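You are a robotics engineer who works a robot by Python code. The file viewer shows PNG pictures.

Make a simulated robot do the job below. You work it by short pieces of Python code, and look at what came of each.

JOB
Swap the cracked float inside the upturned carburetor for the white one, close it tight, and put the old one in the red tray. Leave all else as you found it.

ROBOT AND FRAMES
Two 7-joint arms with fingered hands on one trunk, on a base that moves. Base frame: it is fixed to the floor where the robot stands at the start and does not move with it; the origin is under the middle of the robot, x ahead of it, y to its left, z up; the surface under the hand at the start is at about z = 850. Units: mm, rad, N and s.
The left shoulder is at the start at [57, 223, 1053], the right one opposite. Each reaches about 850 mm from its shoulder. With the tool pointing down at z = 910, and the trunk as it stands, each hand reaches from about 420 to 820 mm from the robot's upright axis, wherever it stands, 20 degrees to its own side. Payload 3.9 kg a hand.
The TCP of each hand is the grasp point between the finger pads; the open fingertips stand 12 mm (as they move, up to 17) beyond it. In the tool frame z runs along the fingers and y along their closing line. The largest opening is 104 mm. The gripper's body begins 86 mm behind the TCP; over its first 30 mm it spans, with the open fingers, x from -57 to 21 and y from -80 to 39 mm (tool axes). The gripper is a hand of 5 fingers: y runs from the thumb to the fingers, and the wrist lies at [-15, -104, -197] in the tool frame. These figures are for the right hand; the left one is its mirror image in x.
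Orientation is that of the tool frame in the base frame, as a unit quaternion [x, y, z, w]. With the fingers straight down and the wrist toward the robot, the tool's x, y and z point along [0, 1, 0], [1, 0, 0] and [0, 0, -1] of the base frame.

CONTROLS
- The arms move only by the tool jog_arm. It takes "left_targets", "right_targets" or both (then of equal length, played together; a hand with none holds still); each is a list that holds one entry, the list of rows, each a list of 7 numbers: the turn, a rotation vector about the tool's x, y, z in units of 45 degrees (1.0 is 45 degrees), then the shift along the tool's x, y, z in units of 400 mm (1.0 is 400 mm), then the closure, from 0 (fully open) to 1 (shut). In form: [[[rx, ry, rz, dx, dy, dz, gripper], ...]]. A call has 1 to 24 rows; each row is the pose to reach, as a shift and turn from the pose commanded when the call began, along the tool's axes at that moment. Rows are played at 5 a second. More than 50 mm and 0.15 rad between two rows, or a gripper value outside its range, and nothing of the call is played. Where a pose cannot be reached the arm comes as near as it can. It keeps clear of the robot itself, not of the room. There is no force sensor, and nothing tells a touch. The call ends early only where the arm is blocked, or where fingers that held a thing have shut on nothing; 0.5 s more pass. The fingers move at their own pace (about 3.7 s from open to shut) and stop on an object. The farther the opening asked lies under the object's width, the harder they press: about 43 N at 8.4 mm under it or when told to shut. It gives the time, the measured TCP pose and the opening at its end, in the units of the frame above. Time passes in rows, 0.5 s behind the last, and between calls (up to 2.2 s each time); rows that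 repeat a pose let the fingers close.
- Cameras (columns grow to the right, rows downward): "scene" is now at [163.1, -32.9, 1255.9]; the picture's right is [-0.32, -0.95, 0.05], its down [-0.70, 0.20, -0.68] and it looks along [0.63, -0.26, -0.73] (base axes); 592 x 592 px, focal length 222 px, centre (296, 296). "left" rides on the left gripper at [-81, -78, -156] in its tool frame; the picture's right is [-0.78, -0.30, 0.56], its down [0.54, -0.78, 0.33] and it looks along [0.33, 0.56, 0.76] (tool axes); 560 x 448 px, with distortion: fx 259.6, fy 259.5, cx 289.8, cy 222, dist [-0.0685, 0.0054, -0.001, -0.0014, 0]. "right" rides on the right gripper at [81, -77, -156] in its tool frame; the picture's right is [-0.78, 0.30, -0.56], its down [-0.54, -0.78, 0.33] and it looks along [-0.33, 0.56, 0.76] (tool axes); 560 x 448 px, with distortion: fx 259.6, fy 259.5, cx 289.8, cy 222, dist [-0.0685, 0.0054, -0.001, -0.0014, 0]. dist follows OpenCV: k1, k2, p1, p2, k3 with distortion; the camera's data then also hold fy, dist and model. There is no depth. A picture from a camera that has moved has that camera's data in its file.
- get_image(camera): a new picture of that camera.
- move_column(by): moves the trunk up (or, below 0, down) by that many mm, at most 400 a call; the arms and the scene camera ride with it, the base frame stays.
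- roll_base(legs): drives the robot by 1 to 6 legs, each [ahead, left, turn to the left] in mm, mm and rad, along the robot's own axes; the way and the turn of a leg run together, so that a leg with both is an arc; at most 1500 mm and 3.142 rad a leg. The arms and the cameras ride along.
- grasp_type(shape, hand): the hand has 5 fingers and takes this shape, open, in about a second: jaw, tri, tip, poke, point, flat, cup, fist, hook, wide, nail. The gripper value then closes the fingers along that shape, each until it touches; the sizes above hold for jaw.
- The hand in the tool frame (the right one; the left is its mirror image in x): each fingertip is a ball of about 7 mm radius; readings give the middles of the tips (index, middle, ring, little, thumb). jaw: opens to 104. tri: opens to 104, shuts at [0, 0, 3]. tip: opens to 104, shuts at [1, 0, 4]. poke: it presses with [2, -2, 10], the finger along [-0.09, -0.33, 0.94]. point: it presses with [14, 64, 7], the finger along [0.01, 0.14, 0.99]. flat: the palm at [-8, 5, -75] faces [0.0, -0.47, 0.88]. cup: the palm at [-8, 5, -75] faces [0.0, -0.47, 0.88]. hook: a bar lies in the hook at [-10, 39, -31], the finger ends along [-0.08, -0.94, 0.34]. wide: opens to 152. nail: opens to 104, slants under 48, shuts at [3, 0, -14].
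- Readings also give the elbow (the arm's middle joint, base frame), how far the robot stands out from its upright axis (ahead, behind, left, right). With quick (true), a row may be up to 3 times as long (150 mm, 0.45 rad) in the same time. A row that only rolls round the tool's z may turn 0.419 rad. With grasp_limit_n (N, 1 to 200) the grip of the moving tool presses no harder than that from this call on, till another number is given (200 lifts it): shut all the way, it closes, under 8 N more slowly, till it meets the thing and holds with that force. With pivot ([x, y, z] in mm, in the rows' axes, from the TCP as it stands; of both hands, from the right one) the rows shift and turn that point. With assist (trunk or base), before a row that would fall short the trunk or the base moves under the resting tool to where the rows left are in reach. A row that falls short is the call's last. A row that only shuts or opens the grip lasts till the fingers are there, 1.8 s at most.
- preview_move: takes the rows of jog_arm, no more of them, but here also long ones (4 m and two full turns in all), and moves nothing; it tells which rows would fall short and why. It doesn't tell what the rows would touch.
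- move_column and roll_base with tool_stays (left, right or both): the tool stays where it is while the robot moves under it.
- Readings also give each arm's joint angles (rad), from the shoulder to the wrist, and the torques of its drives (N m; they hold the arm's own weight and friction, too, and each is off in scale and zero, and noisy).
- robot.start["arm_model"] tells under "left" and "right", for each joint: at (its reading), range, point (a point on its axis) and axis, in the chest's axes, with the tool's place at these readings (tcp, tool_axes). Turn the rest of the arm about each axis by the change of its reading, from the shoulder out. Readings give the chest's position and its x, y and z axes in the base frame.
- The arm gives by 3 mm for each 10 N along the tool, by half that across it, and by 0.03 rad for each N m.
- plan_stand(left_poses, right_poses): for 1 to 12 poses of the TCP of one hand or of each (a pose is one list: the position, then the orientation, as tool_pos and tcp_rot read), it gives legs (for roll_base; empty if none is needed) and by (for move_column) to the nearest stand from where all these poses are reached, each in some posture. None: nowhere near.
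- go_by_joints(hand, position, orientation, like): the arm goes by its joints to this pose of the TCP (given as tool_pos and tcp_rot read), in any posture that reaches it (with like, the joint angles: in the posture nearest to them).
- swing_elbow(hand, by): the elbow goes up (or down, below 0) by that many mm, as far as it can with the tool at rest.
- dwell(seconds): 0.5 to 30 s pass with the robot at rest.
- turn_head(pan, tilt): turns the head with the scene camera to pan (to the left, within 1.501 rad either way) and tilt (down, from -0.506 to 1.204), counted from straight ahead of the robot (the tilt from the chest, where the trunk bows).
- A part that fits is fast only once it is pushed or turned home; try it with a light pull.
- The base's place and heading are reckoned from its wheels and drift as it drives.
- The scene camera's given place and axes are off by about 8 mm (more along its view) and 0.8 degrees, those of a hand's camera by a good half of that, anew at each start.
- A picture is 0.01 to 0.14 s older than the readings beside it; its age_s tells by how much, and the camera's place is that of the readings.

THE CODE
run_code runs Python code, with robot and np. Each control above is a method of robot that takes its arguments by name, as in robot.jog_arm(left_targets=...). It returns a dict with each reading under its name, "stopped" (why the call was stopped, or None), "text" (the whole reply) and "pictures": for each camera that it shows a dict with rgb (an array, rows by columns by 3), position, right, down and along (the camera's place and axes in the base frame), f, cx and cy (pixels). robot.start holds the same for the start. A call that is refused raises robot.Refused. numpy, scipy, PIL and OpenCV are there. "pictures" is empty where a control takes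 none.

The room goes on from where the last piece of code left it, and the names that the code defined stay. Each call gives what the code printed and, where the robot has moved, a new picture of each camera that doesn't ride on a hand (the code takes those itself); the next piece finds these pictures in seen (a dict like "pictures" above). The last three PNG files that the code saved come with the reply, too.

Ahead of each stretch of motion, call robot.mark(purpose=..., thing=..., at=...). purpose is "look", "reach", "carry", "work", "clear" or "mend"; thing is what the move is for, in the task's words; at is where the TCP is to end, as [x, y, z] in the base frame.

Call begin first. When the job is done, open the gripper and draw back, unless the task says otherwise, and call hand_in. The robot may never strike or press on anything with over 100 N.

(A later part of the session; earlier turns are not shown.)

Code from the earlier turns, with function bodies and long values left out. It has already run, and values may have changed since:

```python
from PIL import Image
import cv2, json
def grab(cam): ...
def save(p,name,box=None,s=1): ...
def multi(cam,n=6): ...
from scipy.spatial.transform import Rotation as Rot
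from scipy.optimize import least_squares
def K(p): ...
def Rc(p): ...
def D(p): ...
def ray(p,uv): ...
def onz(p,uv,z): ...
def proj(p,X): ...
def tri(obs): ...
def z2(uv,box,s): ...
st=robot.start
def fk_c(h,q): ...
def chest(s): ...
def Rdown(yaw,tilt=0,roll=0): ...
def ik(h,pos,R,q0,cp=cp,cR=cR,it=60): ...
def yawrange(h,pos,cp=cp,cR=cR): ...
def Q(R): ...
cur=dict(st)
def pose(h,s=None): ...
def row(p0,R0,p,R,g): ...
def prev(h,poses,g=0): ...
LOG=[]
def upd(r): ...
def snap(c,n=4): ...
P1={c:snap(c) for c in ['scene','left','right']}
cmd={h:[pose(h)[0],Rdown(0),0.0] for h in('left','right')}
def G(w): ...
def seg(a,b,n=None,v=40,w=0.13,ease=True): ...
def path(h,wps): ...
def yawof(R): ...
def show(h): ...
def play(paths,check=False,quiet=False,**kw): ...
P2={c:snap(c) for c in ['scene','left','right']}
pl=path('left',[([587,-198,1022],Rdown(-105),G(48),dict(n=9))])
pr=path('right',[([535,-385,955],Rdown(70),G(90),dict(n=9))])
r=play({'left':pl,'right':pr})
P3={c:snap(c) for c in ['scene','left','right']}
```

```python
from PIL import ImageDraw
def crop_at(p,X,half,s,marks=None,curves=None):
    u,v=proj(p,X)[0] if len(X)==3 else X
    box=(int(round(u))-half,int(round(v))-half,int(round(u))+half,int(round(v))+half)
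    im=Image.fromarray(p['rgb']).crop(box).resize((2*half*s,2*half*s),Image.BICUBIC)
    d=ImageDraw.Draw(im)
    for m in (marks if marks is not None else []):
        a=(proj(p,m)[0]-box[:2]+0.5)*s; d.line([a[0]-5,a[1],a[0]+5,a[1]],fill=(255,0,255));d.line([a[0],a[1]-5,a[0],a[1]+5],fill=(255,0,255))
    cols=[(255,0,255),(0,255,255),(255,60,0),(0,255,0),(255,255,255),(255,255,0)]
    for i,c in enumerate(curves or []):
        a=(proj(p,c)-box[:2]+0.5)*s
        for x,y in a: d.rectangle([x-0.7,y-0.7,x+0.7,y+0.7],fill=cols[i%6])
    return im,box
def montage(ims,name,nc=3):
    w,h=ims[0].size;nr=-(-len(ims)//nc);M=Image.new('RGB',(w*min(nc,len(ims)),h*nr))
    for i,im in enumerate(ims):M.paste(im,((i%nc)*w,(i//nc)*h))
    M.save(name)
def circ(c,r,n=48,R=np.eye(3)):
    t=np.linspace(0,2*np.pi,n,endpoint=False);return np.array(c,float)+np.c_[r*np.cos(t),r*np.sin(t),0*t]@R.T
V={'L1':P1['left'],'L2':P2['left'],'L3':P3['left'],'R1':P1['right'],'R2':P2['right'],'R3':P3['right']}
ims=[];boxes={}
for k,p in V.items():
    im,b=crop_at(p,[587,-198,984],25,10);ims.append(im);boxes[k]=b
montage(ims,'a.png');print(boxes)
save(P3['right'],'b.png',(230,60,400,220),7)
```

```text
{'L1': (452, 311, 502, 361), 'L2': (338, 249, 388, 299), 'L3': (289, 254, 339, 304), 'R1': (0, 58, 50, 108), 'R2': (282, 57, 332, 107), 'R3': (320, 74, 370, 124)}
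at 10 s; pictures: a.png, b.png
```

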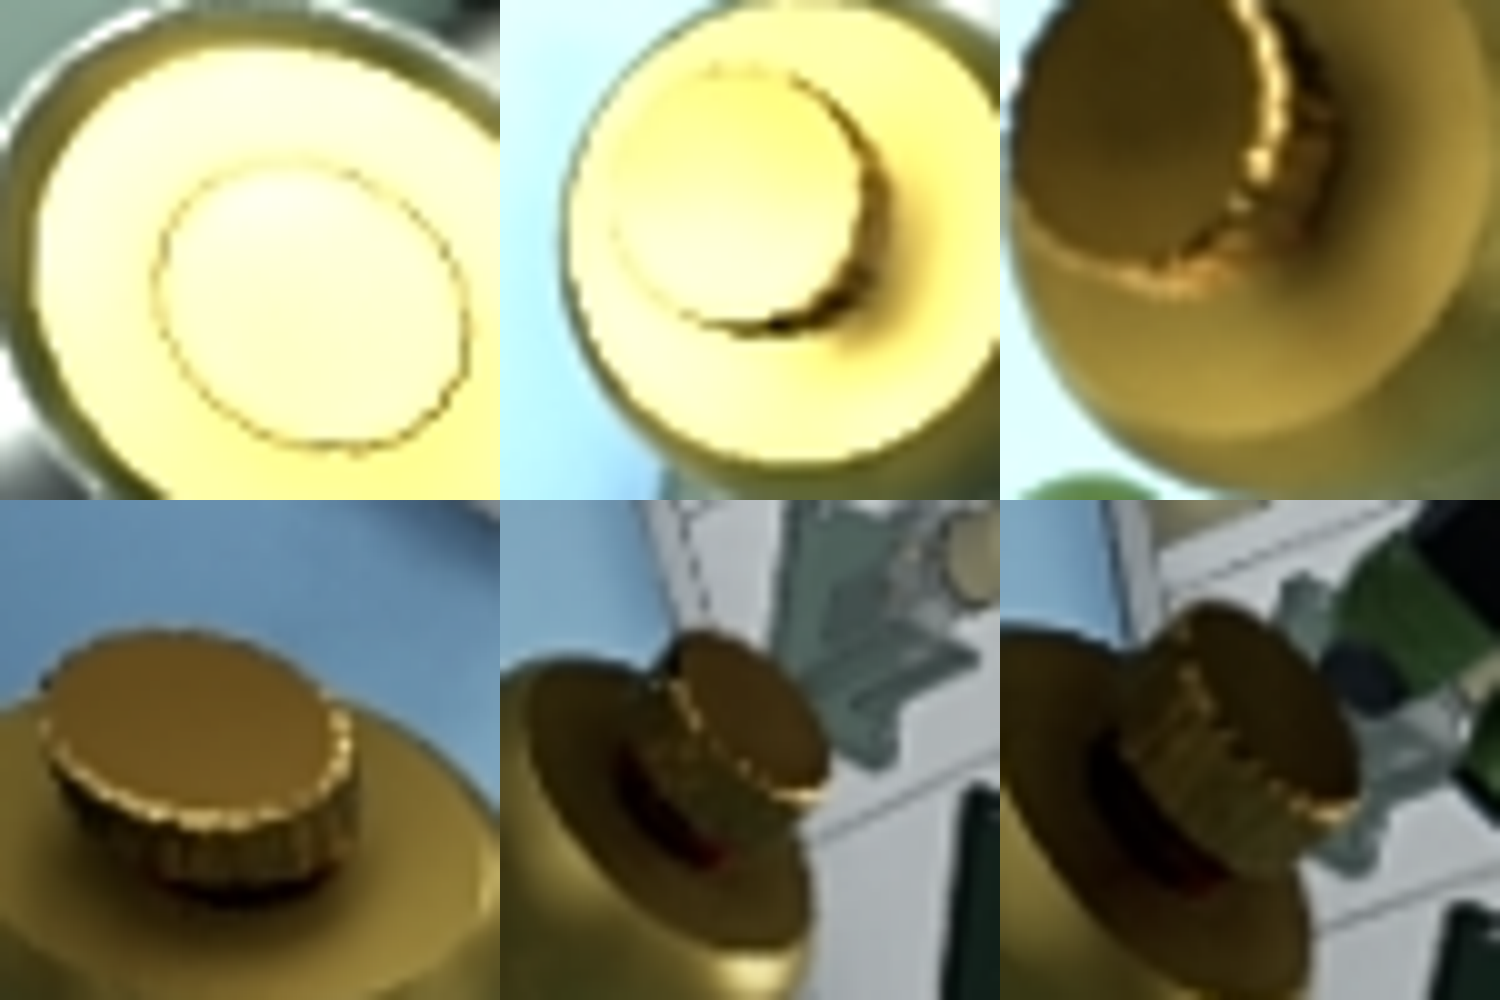

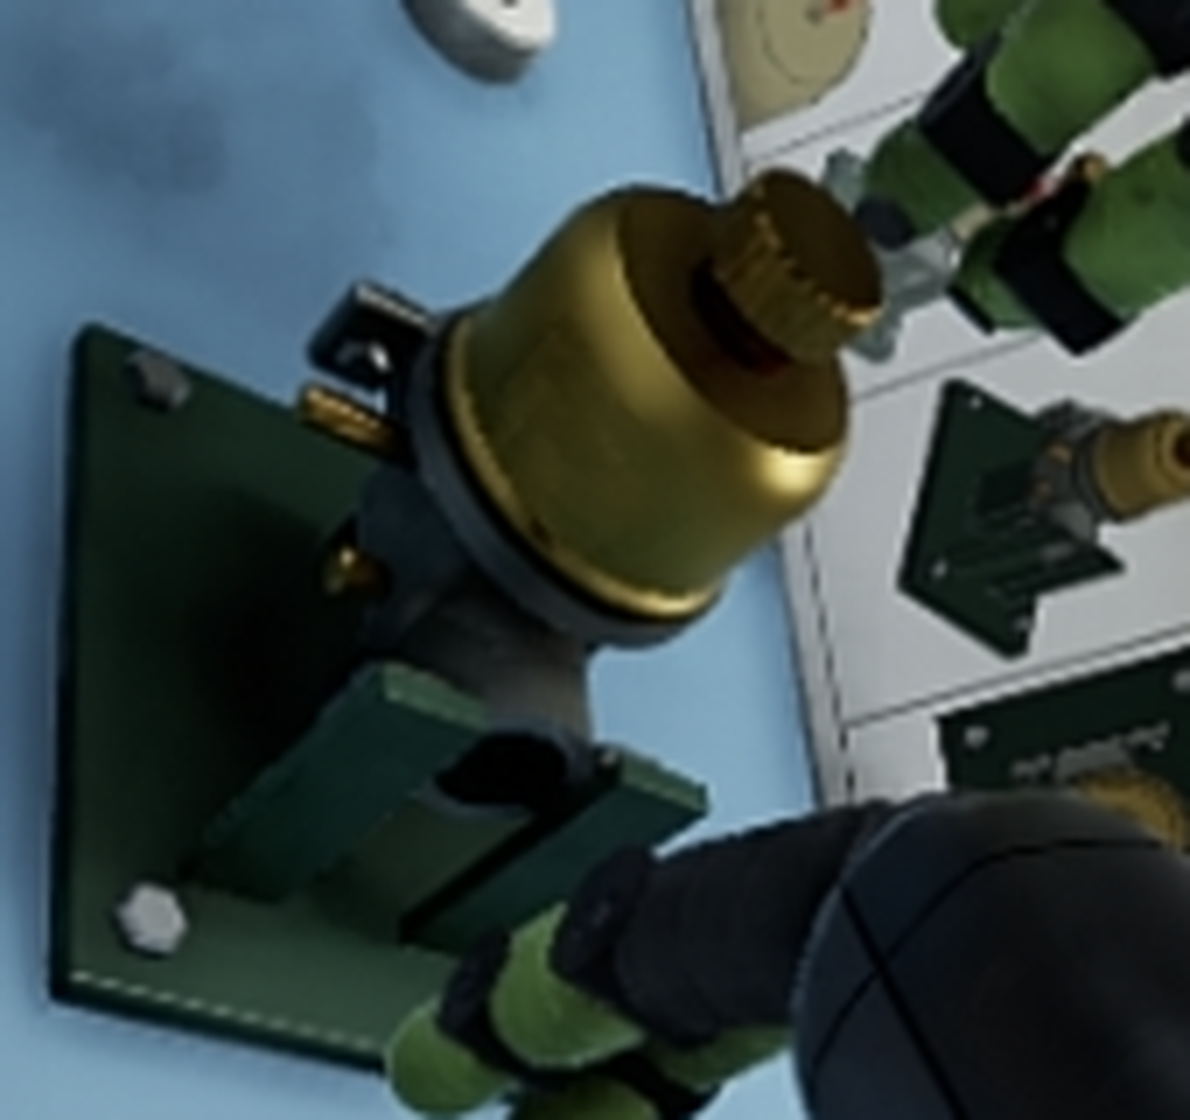

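```python
from scipy import ndimage as ndi
def blob(p,uv,rad=9):
    u,v=int(round(uv[0])),int(round(uv[1]));x0=max(0,u-rad);y0=max(0,v-rad)
    a=p['rgb'][y0:v+rad+1,x0:u+rad+1,0].astype(float);s=6
    a=cv2.resize(a,None,fx=s,fy=s,interpolation=cv2.INTER_CUBIC)
    cy,cx=int((uv[1]-y0+.5)*s),int((uv[0]-x0+.5)*s)
    c=np.median(a[cy-6:cy+7,cx-6:cx+7]);bg=np.percentile(a,35)
    lab,n=ndi.label(a>bg+0.6*(c-bg));m=lab==lab[cy,cx];yy,xx=np.nonzero(m)
    return np.array([x0+(xx.mean()+.5)/s-.5,y0+(yy.mean()+.5)/s-.5]),m.sum()/s/s
OBS=[]
seeds={'L1':dict(FL=(913,776),BL=(842,662),BR=(997,576),FR=(1093,688)),'L2':dict(FL=(837,678),BL=(714,648),FR=(856,491)),'L3':dict(FL=(844,598),BL=(739,706),FR=(691,465)),
'R1':dict(FR=(125,377),BR=(195,300)),'R2':dict(FR=(483,330),BR=(573,343),FL=(464,198)),'R3':dict(FR=(504,382),FL=(506,227))}
for k,d in seeds.items():
    for n,uv in d.items():
        s0=np.array(uv)/2-.5;c,ar=blob(V[k],s0);print(k,n,c-s0,round(ar));OBS.append((k,n,c,0.3))
for k,uv in dict(L1=(312,303),L2=(238,196),L3=(135,120),R1=(190,218),R2=(255,210),R3=(272,198)).items():
    OBS.append((k,'knob',np.array(z2(uv,boxes[k],10)),0.4))
for k,n,uv in [('L1','sBR',(888,464)),('L2','sBR',(623,481)),('R1','sBR',(270,223)),('R2','sBL',(580,52)),('R3','sBL',(655,104)),('L1','sTR',(677,133)),('R2','sTR',(1001,242)),
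  ('L1','sock',(1113,8)),('L2','sock',(537,175)),('R1','sock',(648,308)),('R1','tc',(636,786)),('L3','tc',(499,151))]:
    OBS.append((k,n,np.array(uv)/2-.5,1.0))
def corr(p,x,dv=None):
    q=dict(p);R=p['tR'];dR=R@Rot.from_rotvec(x[3:6]).as_matrix()@R.T
    pos=p['position']+R@x[:3]
    if dv is not None:
        dR2=Rot.from_rotvec(dv[3:]).as_matrix();pos=p['tp']+dR2@(pos-p['tp'])+dv[:3];dR=dR2@dR
    q['position']=pos
    for k in('right','down','along'):q[k]=dR@p[k]
    return q
def bundle():
    global CAL,PT,DV
    names=sorted({o[1] for o in OBS});vs=sorted({o[0] for o in OBS})
    X0=[tri([(V[k],uv) for k,n,uv,s in OBS if n==m])[0] for m in names]
    x0=np.r_[np.zeros(12),np.ravel(X0),np.zeros(6*len(vs))]
    def un(x): return {'left':x[:6],'right':x[6:12]},dict(zip(names,x[12:12+3*len(names)].reshape(-1,3))),dict(zip(vs,x[12+3*len(names):].reshape(-1,6)))
    def res(x):
        cal,pt,dv=un(x);cv={k:corr(V[k],cal[V[k]['hand']],dv[k]) for k in vs};r=[]
        for k,n,uv,s in OBS:r+=list((proj(cv[k],pt[n])[0]-uv)/s)
        for c in cal.values():r+=list(c[:3]/3)+list(c[3:]/0.006)
        for d in dv.values():r+=list(d[:3]/0.5)+list(d[3:]/0.002)
        zs=np.array([pt[n][2] for n in('FL','FR','BL','BR')]);r+=list((zs-zs.mean())/0.2)
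        r+=list((pt['FL']+pt['BR']-pt['FR']-pt['BL'])[:2]/0.2)
        return np.array(r)
    sc=np.r_[np.tile([1,1,1,.003,.003,.003],2),np.ones(3*len(names)),np.tile([1,1,1,.003,.003,.003],len(vs))]
    s=least_squares(res,x0,x_scale=sc,loss='soft_l1',f_scale=2);CAL,PT,DV=un(s.x)
    sd=un(np.sqrt(np.diag(np.linalg.inv(s.jac.T@s.jac))))
    for h in CAL:print(h,CAL[h][:3],np.degrees(CAL[h][3:]),'sd',sd[0][h][:3])
    for n in PT:print(n,PT[n],sd[1][n])
    r=s.fun[:2*len(OBS)].reshape(-1,2);print('rms',np.sqrt((r**2).mean()),[(o[0],o[1],rr) for o,rr in zip(OBS,r) if np.abs(rr).max()>1.8])
    for k in DV:print(k,DV[k][:3],np.degrees(DV[k][3:]))
bundle()
print(np.mean([PT[n] for n in('FL','FR','BL','BR')],0),np.linalg.norm(PT['FL']-PT['FR']),np.linalg.norm(PT['FL']-PT['BL']))
```

```text
L1 FL [0.55 0.18] 63
L1 BL [0.13 0.46] 50
L1 BR [0.35 0.05] 64
L1 FR [-0.02  0.41] 70
L2 FL [0.48 0.43] 69
L2 BL [0.28 0.09] 57
L2 FR [-0.13 -0.15] 55
L3 FL [0.26 0.43] 96
L3 BL [-0.04  0.56] 87
L3 FR [-0.09  0.01] 43
R1 FR [-0.03 -0.12] 46
R1 BR [-0.04 -0.24] 34
R2 FR [0.19 0.11] 37
R2 BR [0.37 0.11] 22
R2 FL [ 1.35 -5.32] 164
R3 FR [0.12 0.19] 54
R3 FL [ 1.38 -4.64] 150
left [-5.55 -1.43  0.58] [ 0.09 -0.03  0.08] sd [1.29 0.93 2.31]
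right [ 1.09  2.26 -0.63] [ 0.14 -0.94  0.  ] sd [1.57 1.34 2.32]
BL [ 616.66 -140.36  868.55] [0.64 0.62 2.45]
BR [ 625.38 -263.57  868.38] [0.71 0.73 2.45]
FL [ 534.74 -146.23  869.07] [0.62 0.6  2.47]
FR [ 543.54 -269.5   868.28] [0.66 0.69 2.43]
knob [ 579.98 -205.19  995.1 ] [0.59 0.65 2.29]
sBL [778.01 317.37 785.84] [45.36 94.69 44.07]
sBR [ 737.98 -251.96  853.48] [2.39 1.35 4.58]
sTR [ 887.66 -243.36 1116.83] [3.45 1.62 3.01]
sock [ 970.78 -636.35  881.78] [6.2  5.27 5.83]
tc [ 436.35 -814.73  851.42] [2.55 7.09 6.62]
rms 1.7976002189970013 [('L2', 'FR', array([ 0.94, -2.18])), ('R2', 'FR', array([ 0.76, -2.43])), ('R2', 'FL', array([-3.65, 10.75])), ('R3', 'FR', array([-0.14, -2.95])), ('R3', 'FL', array([-2.43,  6.17])), ('R2', 'sTR', array([2.13, 0.73]))]
L1 [ 0.03  0.18 -0.2 ] [ 0.    0.02 -0.01]
L2 [-0.3  -0.46  0.37] [-0.05  0.07  0.02]
L3 [ 0.25  0.14 -0.17] [-0.05 -0.09 -0.01]
R1 [-0.05  0.03  0.05] [ 0.01 -0.06 -0.02]
R2 [0.21 0.17 0.31] [ 0.   -0.1   0.02]
R3 [-0.14 -0.1  -0.35] [-0.14  0.05 -0.01]
[ 580.08 -204.91  868.57] 123.58251075948971 82.13486291264506
at 10 s; pictures: none, as the robot has not moved
```

```python
OBS=[o for o in OBS if not(o[0] in('R2','R3') and o[1]=='FL') and o[1]!='sBL']
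OBS+=[('R2','FL',np.array([464.5,198])/2-.5,0.5),('R3','FL',np.array(z2((162,375),(230,60),7)),0.5)]
bundle()
def C(p): return corr(p,CAL[p['hand']])
def CV(k): return corr(V[k],CAL[V[k]['hand']],DV[k])
def sph(p,c,r):
    d=c-p['position'];d/=np.linalg.norm(d);a=np.cross(d,[0,0,1.]);a/=np.linalg.norm(a);return circ(c,r,28,np.c_[a,np.cross(d,a),d])
def tipsw(p): return p['tp']+p['tips'][[0,1,4]]@p['tR'].T
ims=[]
for k,o in [('L3','L3'),('R3','R3'),('R3','L3'),('L3','R3')]:
    p=CV(k);T=tipsw(V[o])
    ims.append(crop_at(p,T[:2].mean(0),25,8,curves=[sph(p,t,7) for t in T])[0])
    ims.append(crop_at(p,T[2],25,8,curves=[sph(p,t,7) for t in T])[0])
montage(ims,'a.png',4)
```

```text
left [-3.57 -0.88  1.6 ] [ 0.09 -0.22 -0.09] sd [1.17 0.9  2.38]
right [-0.69  1.11 -1.61] [-0.18 -0.63 -0.1 ] sd [1.48 1.26 2.38]
BL [ 617.26 -140.24  868.56] [0.63 0.62 2.52]
BR [ 626.42 -262.23  868.53] [0.67 0.67 2.52]
FL [ 535.46 -146.54  868.59] [0.58 0.59 2.52]
FR [ 544.64 -268.54  868.55] [0.61 0.63 2.51]
knob [ 580.74 -204.26  996.79] [0.57 0.59 2.36]
sBR [ 738.04 -250.71  855.61] [2.4  1.35 4.59]
sTR [ 888.89 -241.76 1116.68] [3.22 1.49 2.89]
sock [ 974.6  -636.    880.65] [5.97 5.12 5.75]
tc [ 438.35 -816.64  848.3 ] [2.46 6.86 6.47]
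rms 0.5210330585386308 []
L1 [ 0.02  0.14 -0.36] [ 0.03 -0.03  0.01]
L2 [-0.11 -0.52  0.43] [-0.08  0.06  0.03]
L3 [ 0.25  0.29 -0.1 ] [ 0.04 -0.07 -0.03]
R1 [-0.15 -0.11 -0.01] [-0.04  0.04 -0.01]
R2 [0.21 0.08 0.19] [ 0.03 -0.07 -0.02]
R3 [-0.23  0.08 -0.13] [0.   0.04 0.04]
at 10 s; pictures: a.png
```

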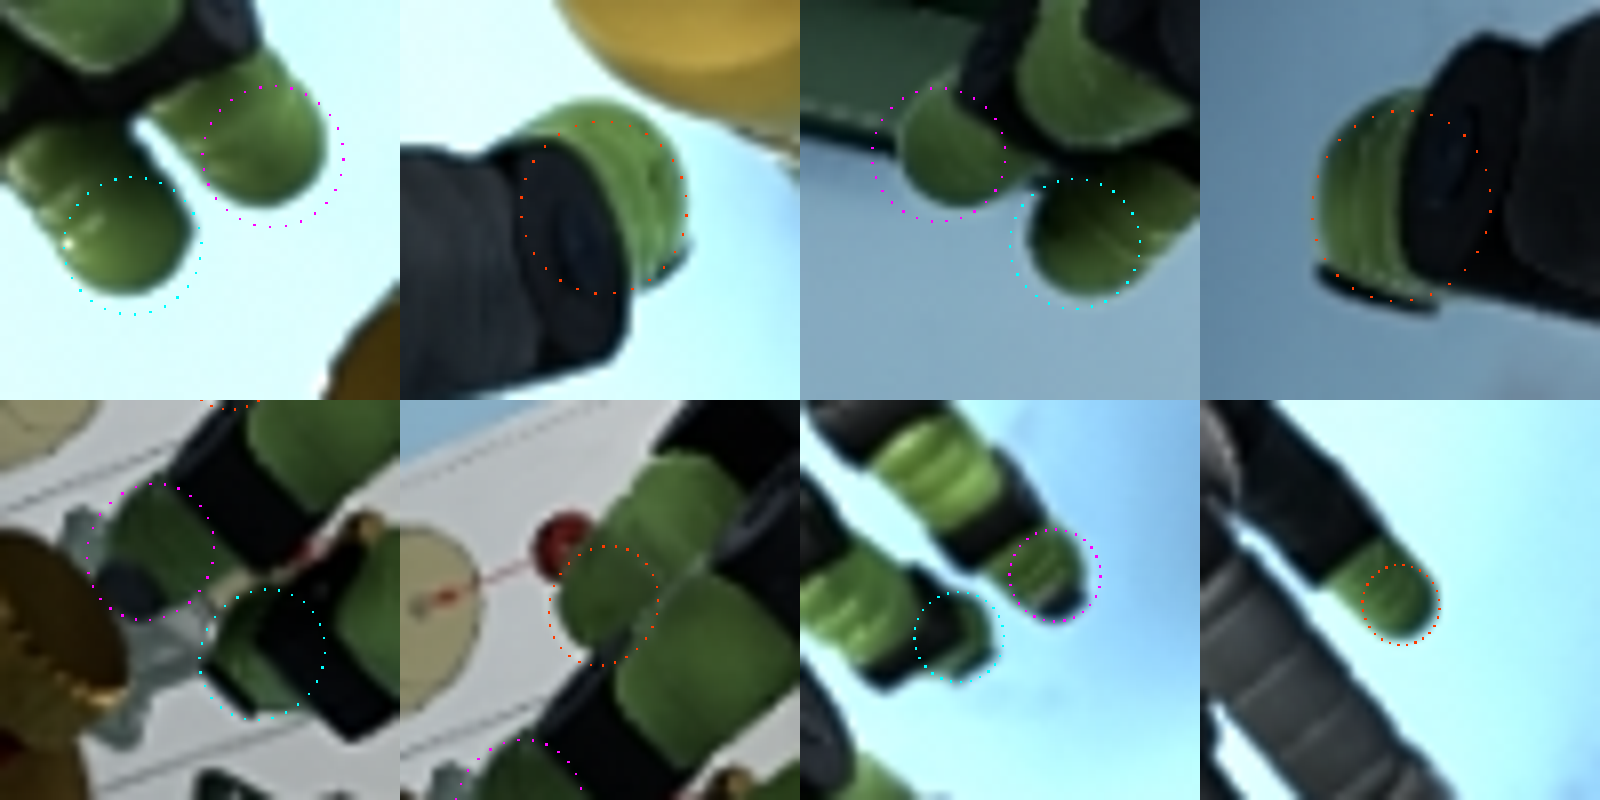

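```python
FIX=[]
for k,o,i,d in [('L3','L3',0,(-8,-10)),('L3','L3',1,(-3,-13)),('R3','R3',0,(24,-10)),('R3','R3',1,(15,-12)),('R3','L3',0,(8,3)),('R3','L3',2,(4,-2)),('L3','R3',0,(-8,0)),('L3','R3',2,(-1,-3))]:
    T=tipsw(V[o])[i];FIX.append((k,o,V[o]['tips'][[0,1,4]][i],proj(CV(k),T)[0]+np.array(d)/8,0.8))
def bundle(verbose=True):
    global CAL,PT,DV
    names=sorted({o[1] for o in OBS});vs=sorted({o[0] for o in OBS})
    X0=[tri([(V[k],uv) for k,n,uv,s in OBS if n==m])[0] for m in names]
    x0=np.r_[np.zeros(12),np.ravel(X0),np.zeros(6*len(vs))]
    def un(x): return {'left':x[:6],'right':x[6:12]},dict(zip(names,x[12:12+3*len(names)].reshape(-1,3))),dict(zip(vs,x[12+3*len(names):].reshape(-1,6)))
    def res(x):
        cal,pt,dv=un(x);cv={k:corr(V[k],cal[V[k]['hand']],dv[k]) for k in vs};r=[]
        for k,n,uv,s in OBS:r+=list((proj(cv[k],pt[n])[0]-uv)/s)
        for k,o,t,uv,s in FIX:r+=list((proj(cv[k],V[o]['tp']+dv[o][:3]+V[o]['tR']@t)[0]-uv)/s)
        for c in cal.values():r+=list(c[:3]/3)+list(c[3:]/0.006)
        for d in dv.values():r+=list(d[:3]/0.5)+list(d[3:]/0.002)
        zs=np.array([pt[n][2] for n in('FL','FR','BL','BR')]);r+=list((zs-zs.mean())/0.2)
        r+=list((pt['FL']+pt['BR']-pt['FR']-pt['BL'])[:2]/0.2)
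        return np.array(r)
    sc=np.r_[np.tile([1,1,1,.003,.003,.003],2),np.ones(3*len(names)),np.tile([1,1,1,.003,.003,.003],len(vs))]
    s=least_squares(res,x0,x_scale=sc,loss='soft_l1',f_scale=2);CAL,PT,DV=un(s.x)
    sd=un(np.sqrt(np.diag(np.linalg.inv(s.jac.T@s.jac))))
    for h in CAL:print(h,CAL[h][:3],np.degrees(CAL[h][3:]),'sd',sd[0][h][:3])
    for n in PT:print(n,PT[n],sd[1][n])
    r=s.fun[:2*len(OBS)].reshape(-1,2);print('rms',np.sqrt((r**2).mean()),[(o[0],o[1],rr) for o,rr in zip(OBS,r) if np.abs(rr).max()>1.8])
    if verbose:
        for k in DV:print(k,DV[k][:3],np.degrees(DV[k][3:]))
bundle(False)
AX=(PT['knob'][:2]+np.mean([PT[n] for n in('FL','FR','BL','BR')],0)[:2])/2;zk=PT['knob'][2]
def ortho(p,c,half=40,s=12,mode='side',grid=5,gain=1.0,name=None):
    # picture resampled onto a plane through c (vertical and facing the camera, or level)
    c=np.array(c,float)
    if mode=='side':
        d=c-p['position'];d[2]=0;d/=np.linalg.norm(d);ex=np.cross(d,[0,0,1.]);ey=np.array([0,0,-1.])
    else: ex=np.array([0,-1.,0]);ey=np.array([-1.,0,0])
    n=int(2*half*s);t=(np.arange(n)+.5)/s-half;U,W=np.meshgrid(t,t)
    X=c+U[...,None]*ex+W[...,None]*ey
    cc=(X-p['position'])@np.linalg.inv(Rc(p)).T;x=cc[...,0]/cc[...,2];y=cc[...,1]/cc[...,2];k=D(p);r2=x*x+y*y;f=1+k[0]*r2+k[1]*r2*r2
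    u=(x*f+2*k[2]*x*y+k[3]*(r2+2*x*x))*p['f']+p['cx'];v=(y*f+k[2]*(r2+2*y*y)+2*k[3]*x*y)*p.get('fy',p['f'])+p['cy']
    a=cv2.remap(p['rgb'],u.astype(np.float32),v.astype(np.float32),cv2.INTER_CUBIC)
    a=(255*(a/255.)**(1/gain)).astype(np.uint8)
    im=Image.fromarray(a);dr=ImageDraw.Draw(im)
    if grid:
        for i in range(-int(half//grid),int(half//grid)+1):
            for j in range(-int(half//grid),int(half//grid)+1):
                x0=(half+i*grid)*s;y0=(half+j*grid)*s;e=1.5 if (i==0 or j==0) else .6
                dr.rectangle([x0-e,y0-e,x0+e,y0+e],fill=(255,0,255) if (i==0 or j==0) else (0,255,255))
    if name: im.save(name)
    return im
ortho(CV('R3'),[*AX,970],45,12,gain=1.6,name='a.png')
ortho(CV('L1'),[*AX,zk],40,10,'top',name='b.png');print(AX,zk,CV('R3')['position'])
```

```text
left [-3.23 -2.    2.74] [ 0.   -0.27 -0.05] sd [0.92 0.76 0.75]
right [ 0.97 -0.26  0.  ] [-0.28 -0.77  0.01] sd [1.1  0.8  0.95]
BL [ 617.15 -139.99  866.77] [0.57 0.59 0.82]
BR [ 626.25 -262.18  866.76] [0.55 0.53 0.82]
FL [ 535.22 -146.25  866.81] [0.52 0.54 0.82]
FR [ 544.32 -268.46  866.75] [0.47 0.47 0.79]
knob [ 580.43 -203.91  995.3 ] [0.42 0.43 0.6 ]
sBR [ 738.19 -250.79  853.75] [2.35 1.26 3.89]
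sTR [ 888.64 -241.87 1116.13] [2.97 1.27 1.72]
sock [ 975.07 -637.21  879.46] [5.68 5.   5.11]
tc [ 437.16 -816.64  847.52] [2.19 6.63 5.62]
rms 0.5561214083885426 []
[ 580.58 -204.07] 995.2955939476101 [ 430.95 -429.89 1113.26]
at 10 s; pictures: a.png, b.png
```

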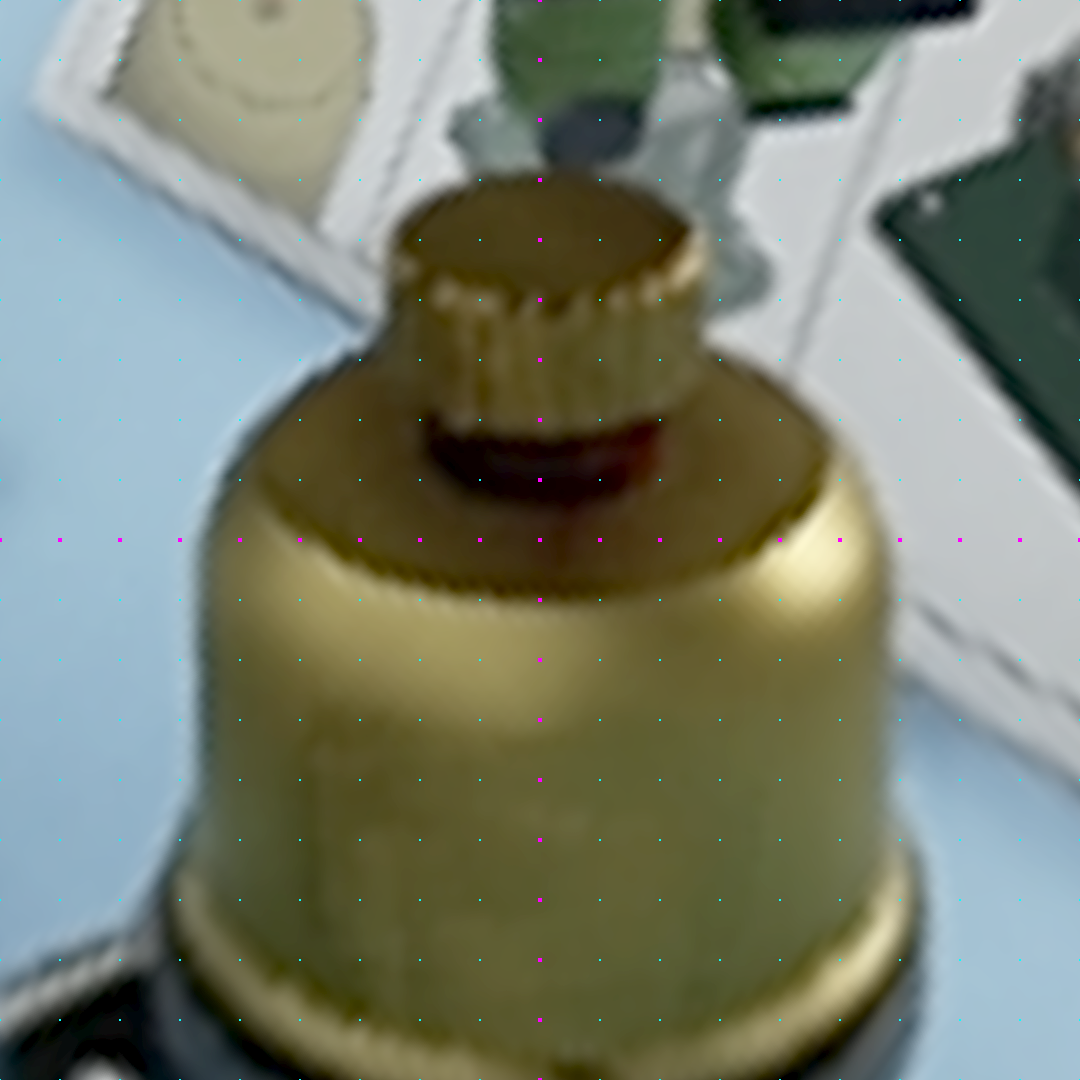

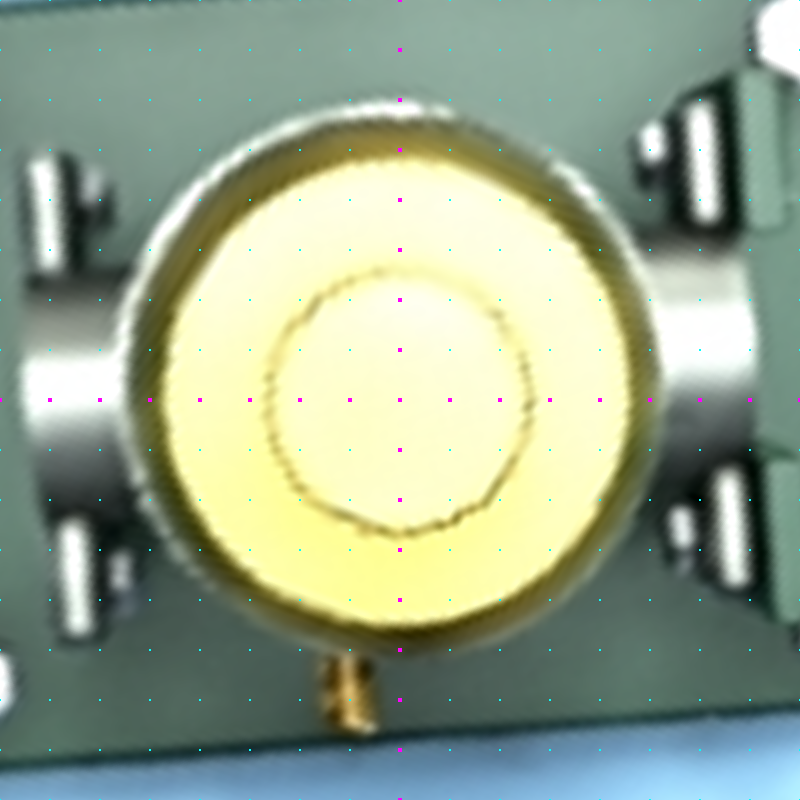

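```python
cmd['left'][0]+=np.array([0.5,0.6,1.2]);cmd['left'][1]=Rot.from_rotvec(np.radians([0.1,0.25,0])).as_matrix()@cmd['left'][1]
cmd['right'][0]+=np.array([-1.8,-0.2,2.3]);cmd['right'][1]=Rot.from_rotvec(np.radians([0.05,0.15,0])).as_matrix()@cmd['right'][1]
offL=np.array([0,0.8,0])
def KP(yaw,z): 
    R=Rdown(yaw);return np.array([*AX,z])-R@offL,R
p,R=KP(-105,994)
robot.mark(purpose='reach',thing='carburetor thumb screw',at=p.tolist())
r=play({'left':path('left',[(p+[0,0,12],R,G(44),dict(n=2)),(p,R,G(40),dict(n=2))])})
A={c:snap(c) for c in ['left','right']}
ims=[ortho(C(A['right']),[*AX,990],35,10,gain=1.6),ortho(C(A['left']),[*AX,zk],35,10,'top',gain=1.3)]
montage(ims,'a.png')
```

```text
left t 11.2 pos [ 580.2 -203.4  991.9] err [-0.59 -0.11 -2.1 ] yaw -105.1 roterr deg [ 0.    0.   -0.06] w 40.2 tips [[-9.0, 26.1, 3.6], [10.0, 26.8, 3.4], [0.1, -28.2, 3.0]]
["left joints allow a turn about the tool's z of: [1.396, -3.665]"]
at 11 s; pictures: scene, a.png
```

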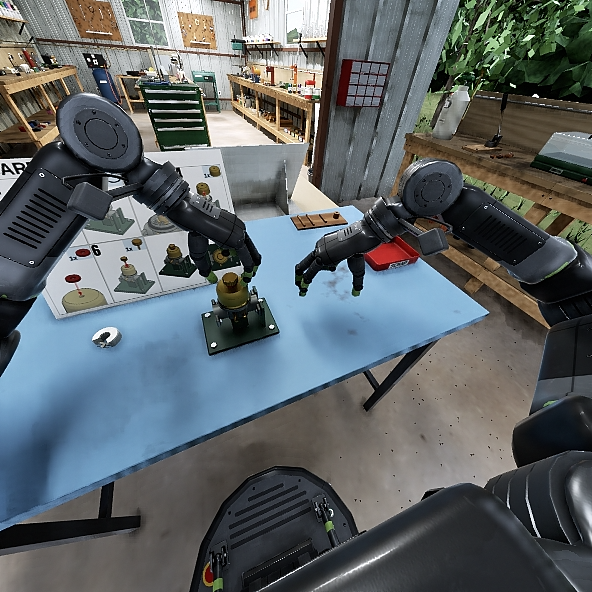

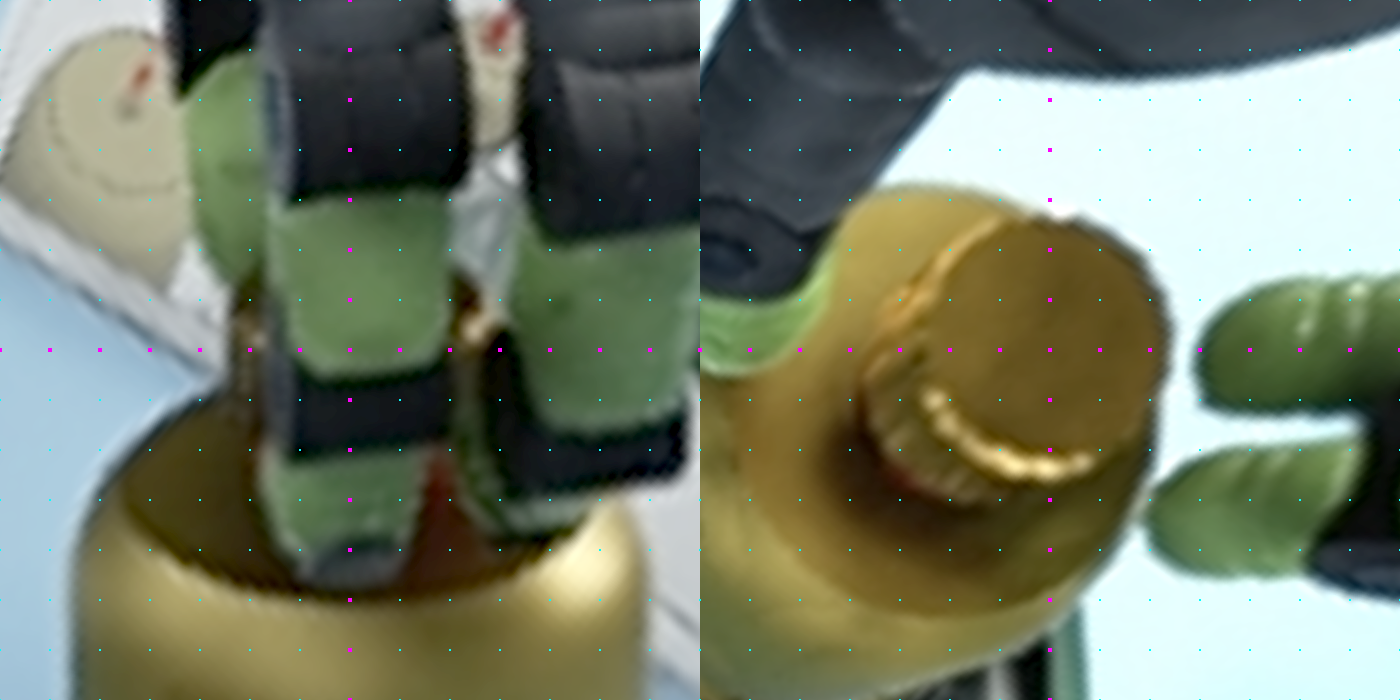

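```python
cmd['left'][0]+=np.array([-0.5,-0.3,-1.5])
p,R=KP(-105,993.7)
robot.mark(purpose='work',thing='carburetor thumb screw: unscrew',at=p.tolist())
r=play({'left':[[p,R,G(28)],[p,R,G(15)],[p,R,G(15)]]})
A1={c:snap(c) for c in ['left','right']}
r=play({'left':[[*KP(y,993.7+0.2*i/10),G(15)] for i,y in enumerate(np.linspace(-105,-25,11)[1:])]})
A2={c:snap(c) for c in ['left','right']}
print(cur['left_joint torques'],LOG[-2]['left_joint torques'])
def two(A): return [ortho(C(A['right']),[*AX,990],35,8,gain=1.6),ortho(C(A['left']),[*AX,zk],35,8,'top',gain=1.1)]
montage(two(A1)+two(A2),'a.png',2)
```

```text
left t 12.7 pos [ 578.5 -201.2  993.6] err [-2.29  2.09 -0.1 ] yaw -105.2 roterr deg [ 0.    0.   -0.17] w 16.5 tips [[-9.7, 13.6, 2.9], [8.4, 19.1, 4.3], [-0.5, -15.1, 2.3]]
["left joints allow a turn about the tool's z of: [1.396, -3.665]"]
left t 15.4 pos [ 577.2 -205.7  996. ] err [-2.66 -1.97  2.12] yaw -25.2 roterr deg [-0.23 -0.28 -0.16] w 18.8 tips [[-9.6, 14.6, 2.6], [8.4, 19.1, 4.3], [-2.1, -16.2, 1.3]]
["left joints allow a turn about the tool's z of: [2.793, -2.269]"]
[16.04, 5.03, 6.23, 0.67, -2.27, -1.56, -0.32] [17.68, -1.34, 6.23, 2.22, -1.42, 2.71, -0.36]
at 15 s; pictures: scene, a.png
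```

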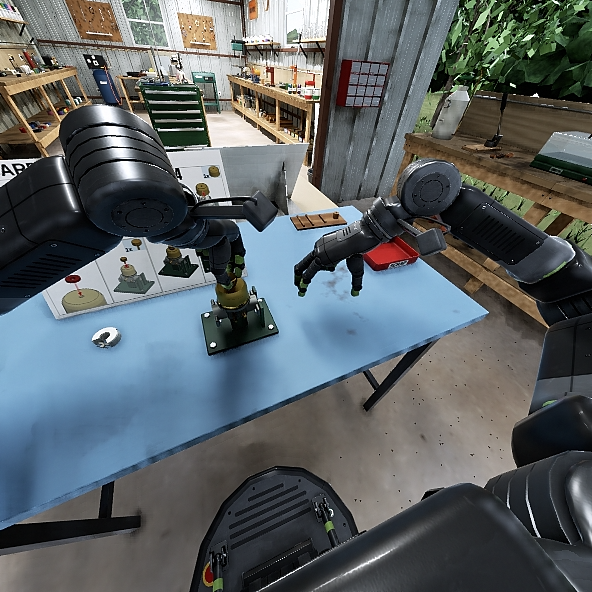

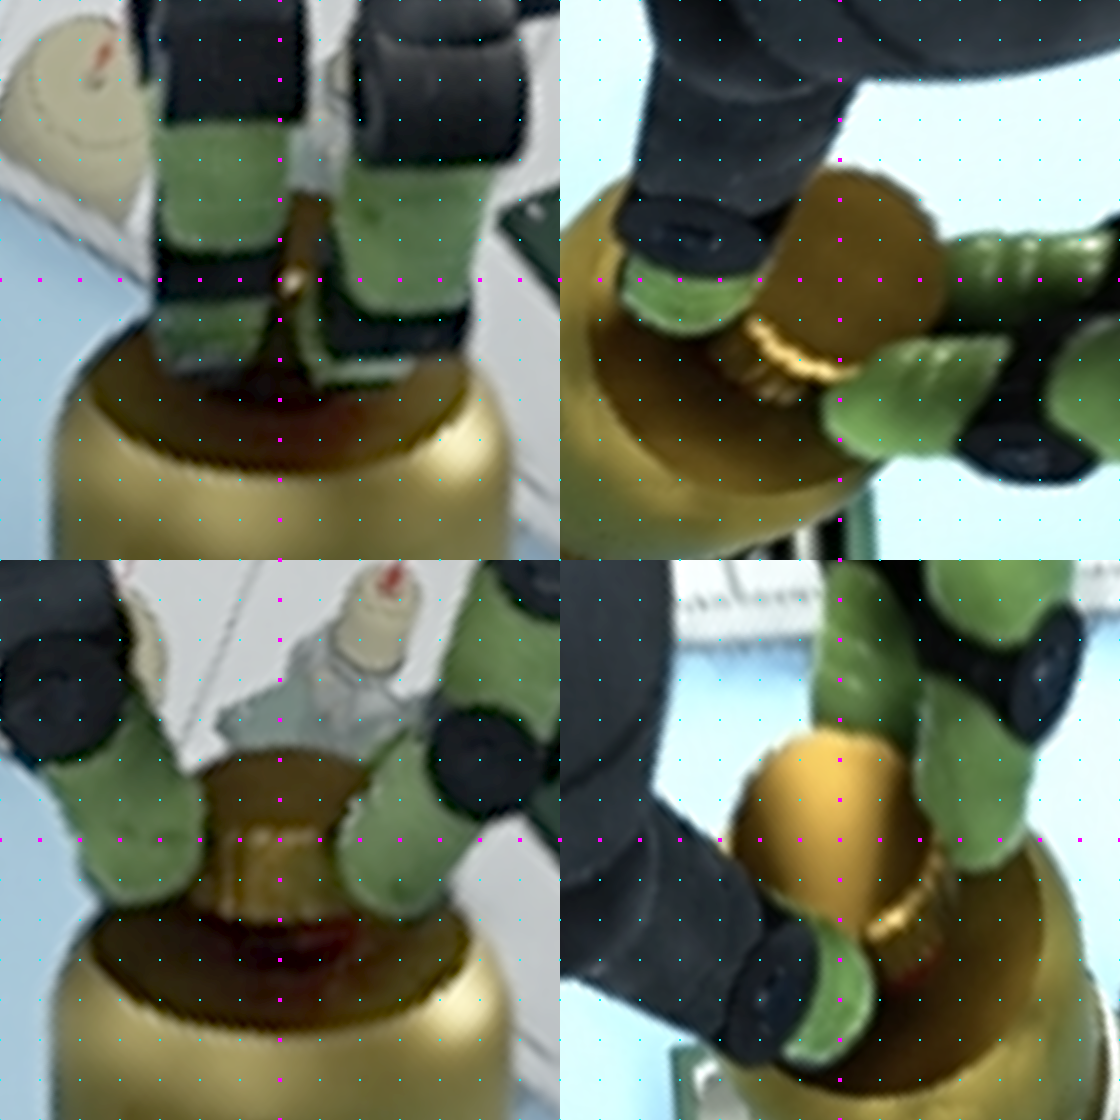

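```python
offL=np.array([2.5,2.0,0])
r=play({'left':[[*KP(y,994.1+0.8*(i+1)/12),G(15)] for i,y in enumerate(np.linspace(-25,75,13)[1:])]})
A3={c:snap(c) for c in ['left','right']}
print(cur['left_joint torques'])
def side(A,z=990,half=30,s=10): return ortho(C(A['right']),[*AX,z],half,s,gain=1.7)
montage([side(P3),side(A2),side(A3)],'a.png',3)
save(A3['left'],'b.png',s=2)
```

```text
left t 18.3 pos [ 584.8 -208.   994.4] err [ 2.32 -1.36 -0.5 ] yaw 74.8 roterr deg [-0.5  -0.28 -0.17] w 19.2 tips [[-9.6, 14.6, 2.6], [8.4, 19.1, 4.3], [-0.4, -16.1, 2.3]]
["left joints allow a turn about the tool's z of: [4.363, -0.524]"]
[15.0, 5.19, 4.65, -0.12, -0.43, -2.76, -0.25]
at 18 s; pictures: scene, a.png, b.png
```

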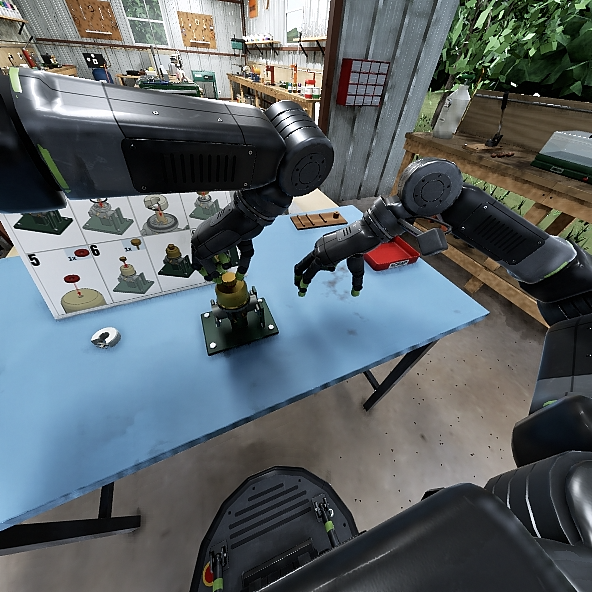

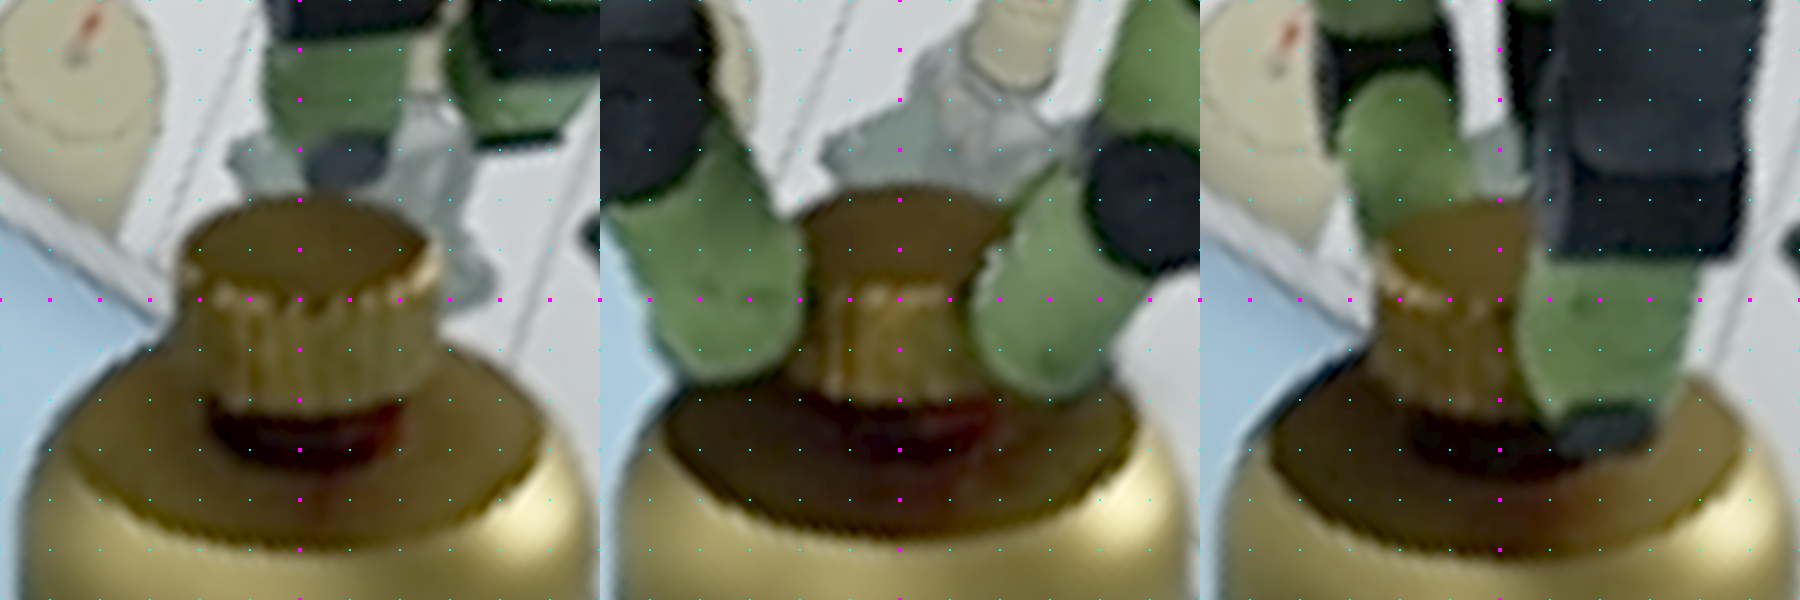

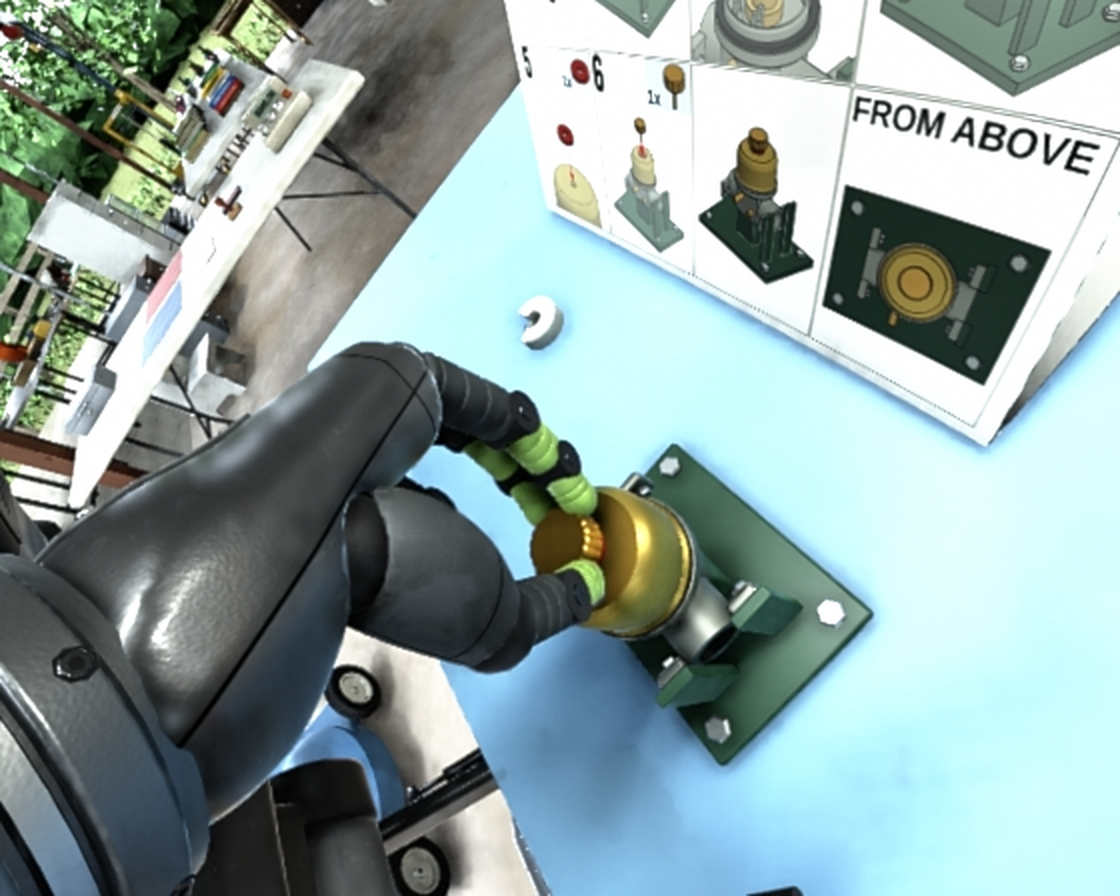

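```python
offL=np.array([0,1.0,0])
def rollrows(y0,y1,z0,z1,g,step):
    n=int(np.ceil(abs(y1-y0)/step));return [[*KP(y0+(y1-y0)*i/n,z0+(z1-z0)*i/n),g] for i in range(1,n+1)]
ps=[[*KP(75,994.5),G(42)]]
ps=[[cmd['left'][0],cmd['left'][1],G(42)]]+ps+rollrows(75,-110,994.5,994.2,G(42),19)
try:
    r=play({'left':ps})
except robot.Refused as e: print(e)
A4={c:snap(c) for c in ['left','right']}
montage(two(A4),'a.png',2)
```

```text
left t 22.2 pos [ 581.5 -202.5  997.1] err [0.57 0.63 2.9 ] yaw -110.3 roterr deg [-0.19  0.27 -0.28] w 42.7 tips [[-8.1, 25.8, 4.7], [9.1, 27.4, 3.8], [-0.1, -30.2, 2.1]]
["left joints allow a turn about the tool's z of: [1.222, -3.665]"]
at 22 s; pictures: scene, a.png
```

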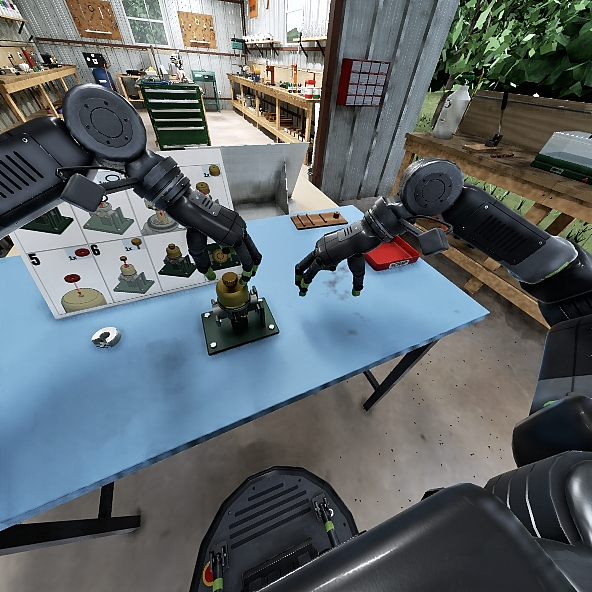

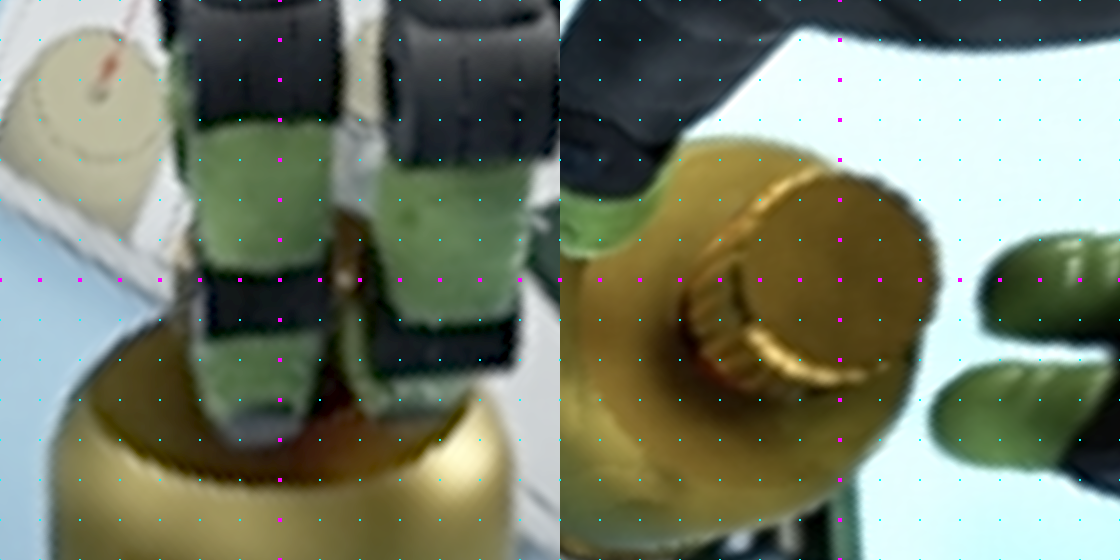

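```python
print([ (l['chest position']) for l in LOG])
cmd['left'][0]+=np.array([0,0,1.5])
p,R=KP(-110,994.2)
r=play({'left':[[p,R,G(34)],[p,R,G(15)]]},grasp_limit_n=18)
A5={c:snap(c) for c in ['left','right']}
r=play({'left':rollrows(-110,80,994.2,995.5,G(15),14)})
A6={c:snap(c) for c in ['left','right']}
def intool(h,X): p,R=pose(h);return R.T@(np.array(X)-p)
print(intool('left',[*AX,990]))
montage(two(A5)+two(A6),'a.png',2)
```

```text
[[137.0, -174.8, 1058.8], [137.4, -174.7, 1059.3], [137.5, -174.7, 1059.3], [135.0, -174.3, 1059.1], [136.3, -176.5, 1058.4], [139.1, -175.2, 1059.6], [137.8, -175.1, 1057.6]]
left t 24.3 pos [ 581.8 -201.6  993.4] err [ 0.87  1.53 -0.8 ] yaw -110.1 roterr deg [ 0.    0.   -0.15] w 21.9 tips [[-9.5, 18.4, 2.2], [9.0, 18.1, 4.6], [-0.2, -16.4, 1.6]]
["left joints allow a turn about the tool's z of: [1.222, -3.665]"]
left t 27.6 pos [ 582.4 -205.8  995.2] err [ 1.99 -0.75 -0.3 ] yaw 80.1 roterr deg [ 0.27 -0.83  0.13] w 21.4 tips [[-8.7, 16.5, 3.2], [8.9, 17.0, 4.3], [-0.5, -17.9, 2.0]]
["left joints allow a turn about the tool's z of: [4.538, -0.349]"]
[2.16 1.36 5.18]
at 28 s; pictures: scene, a.png
```

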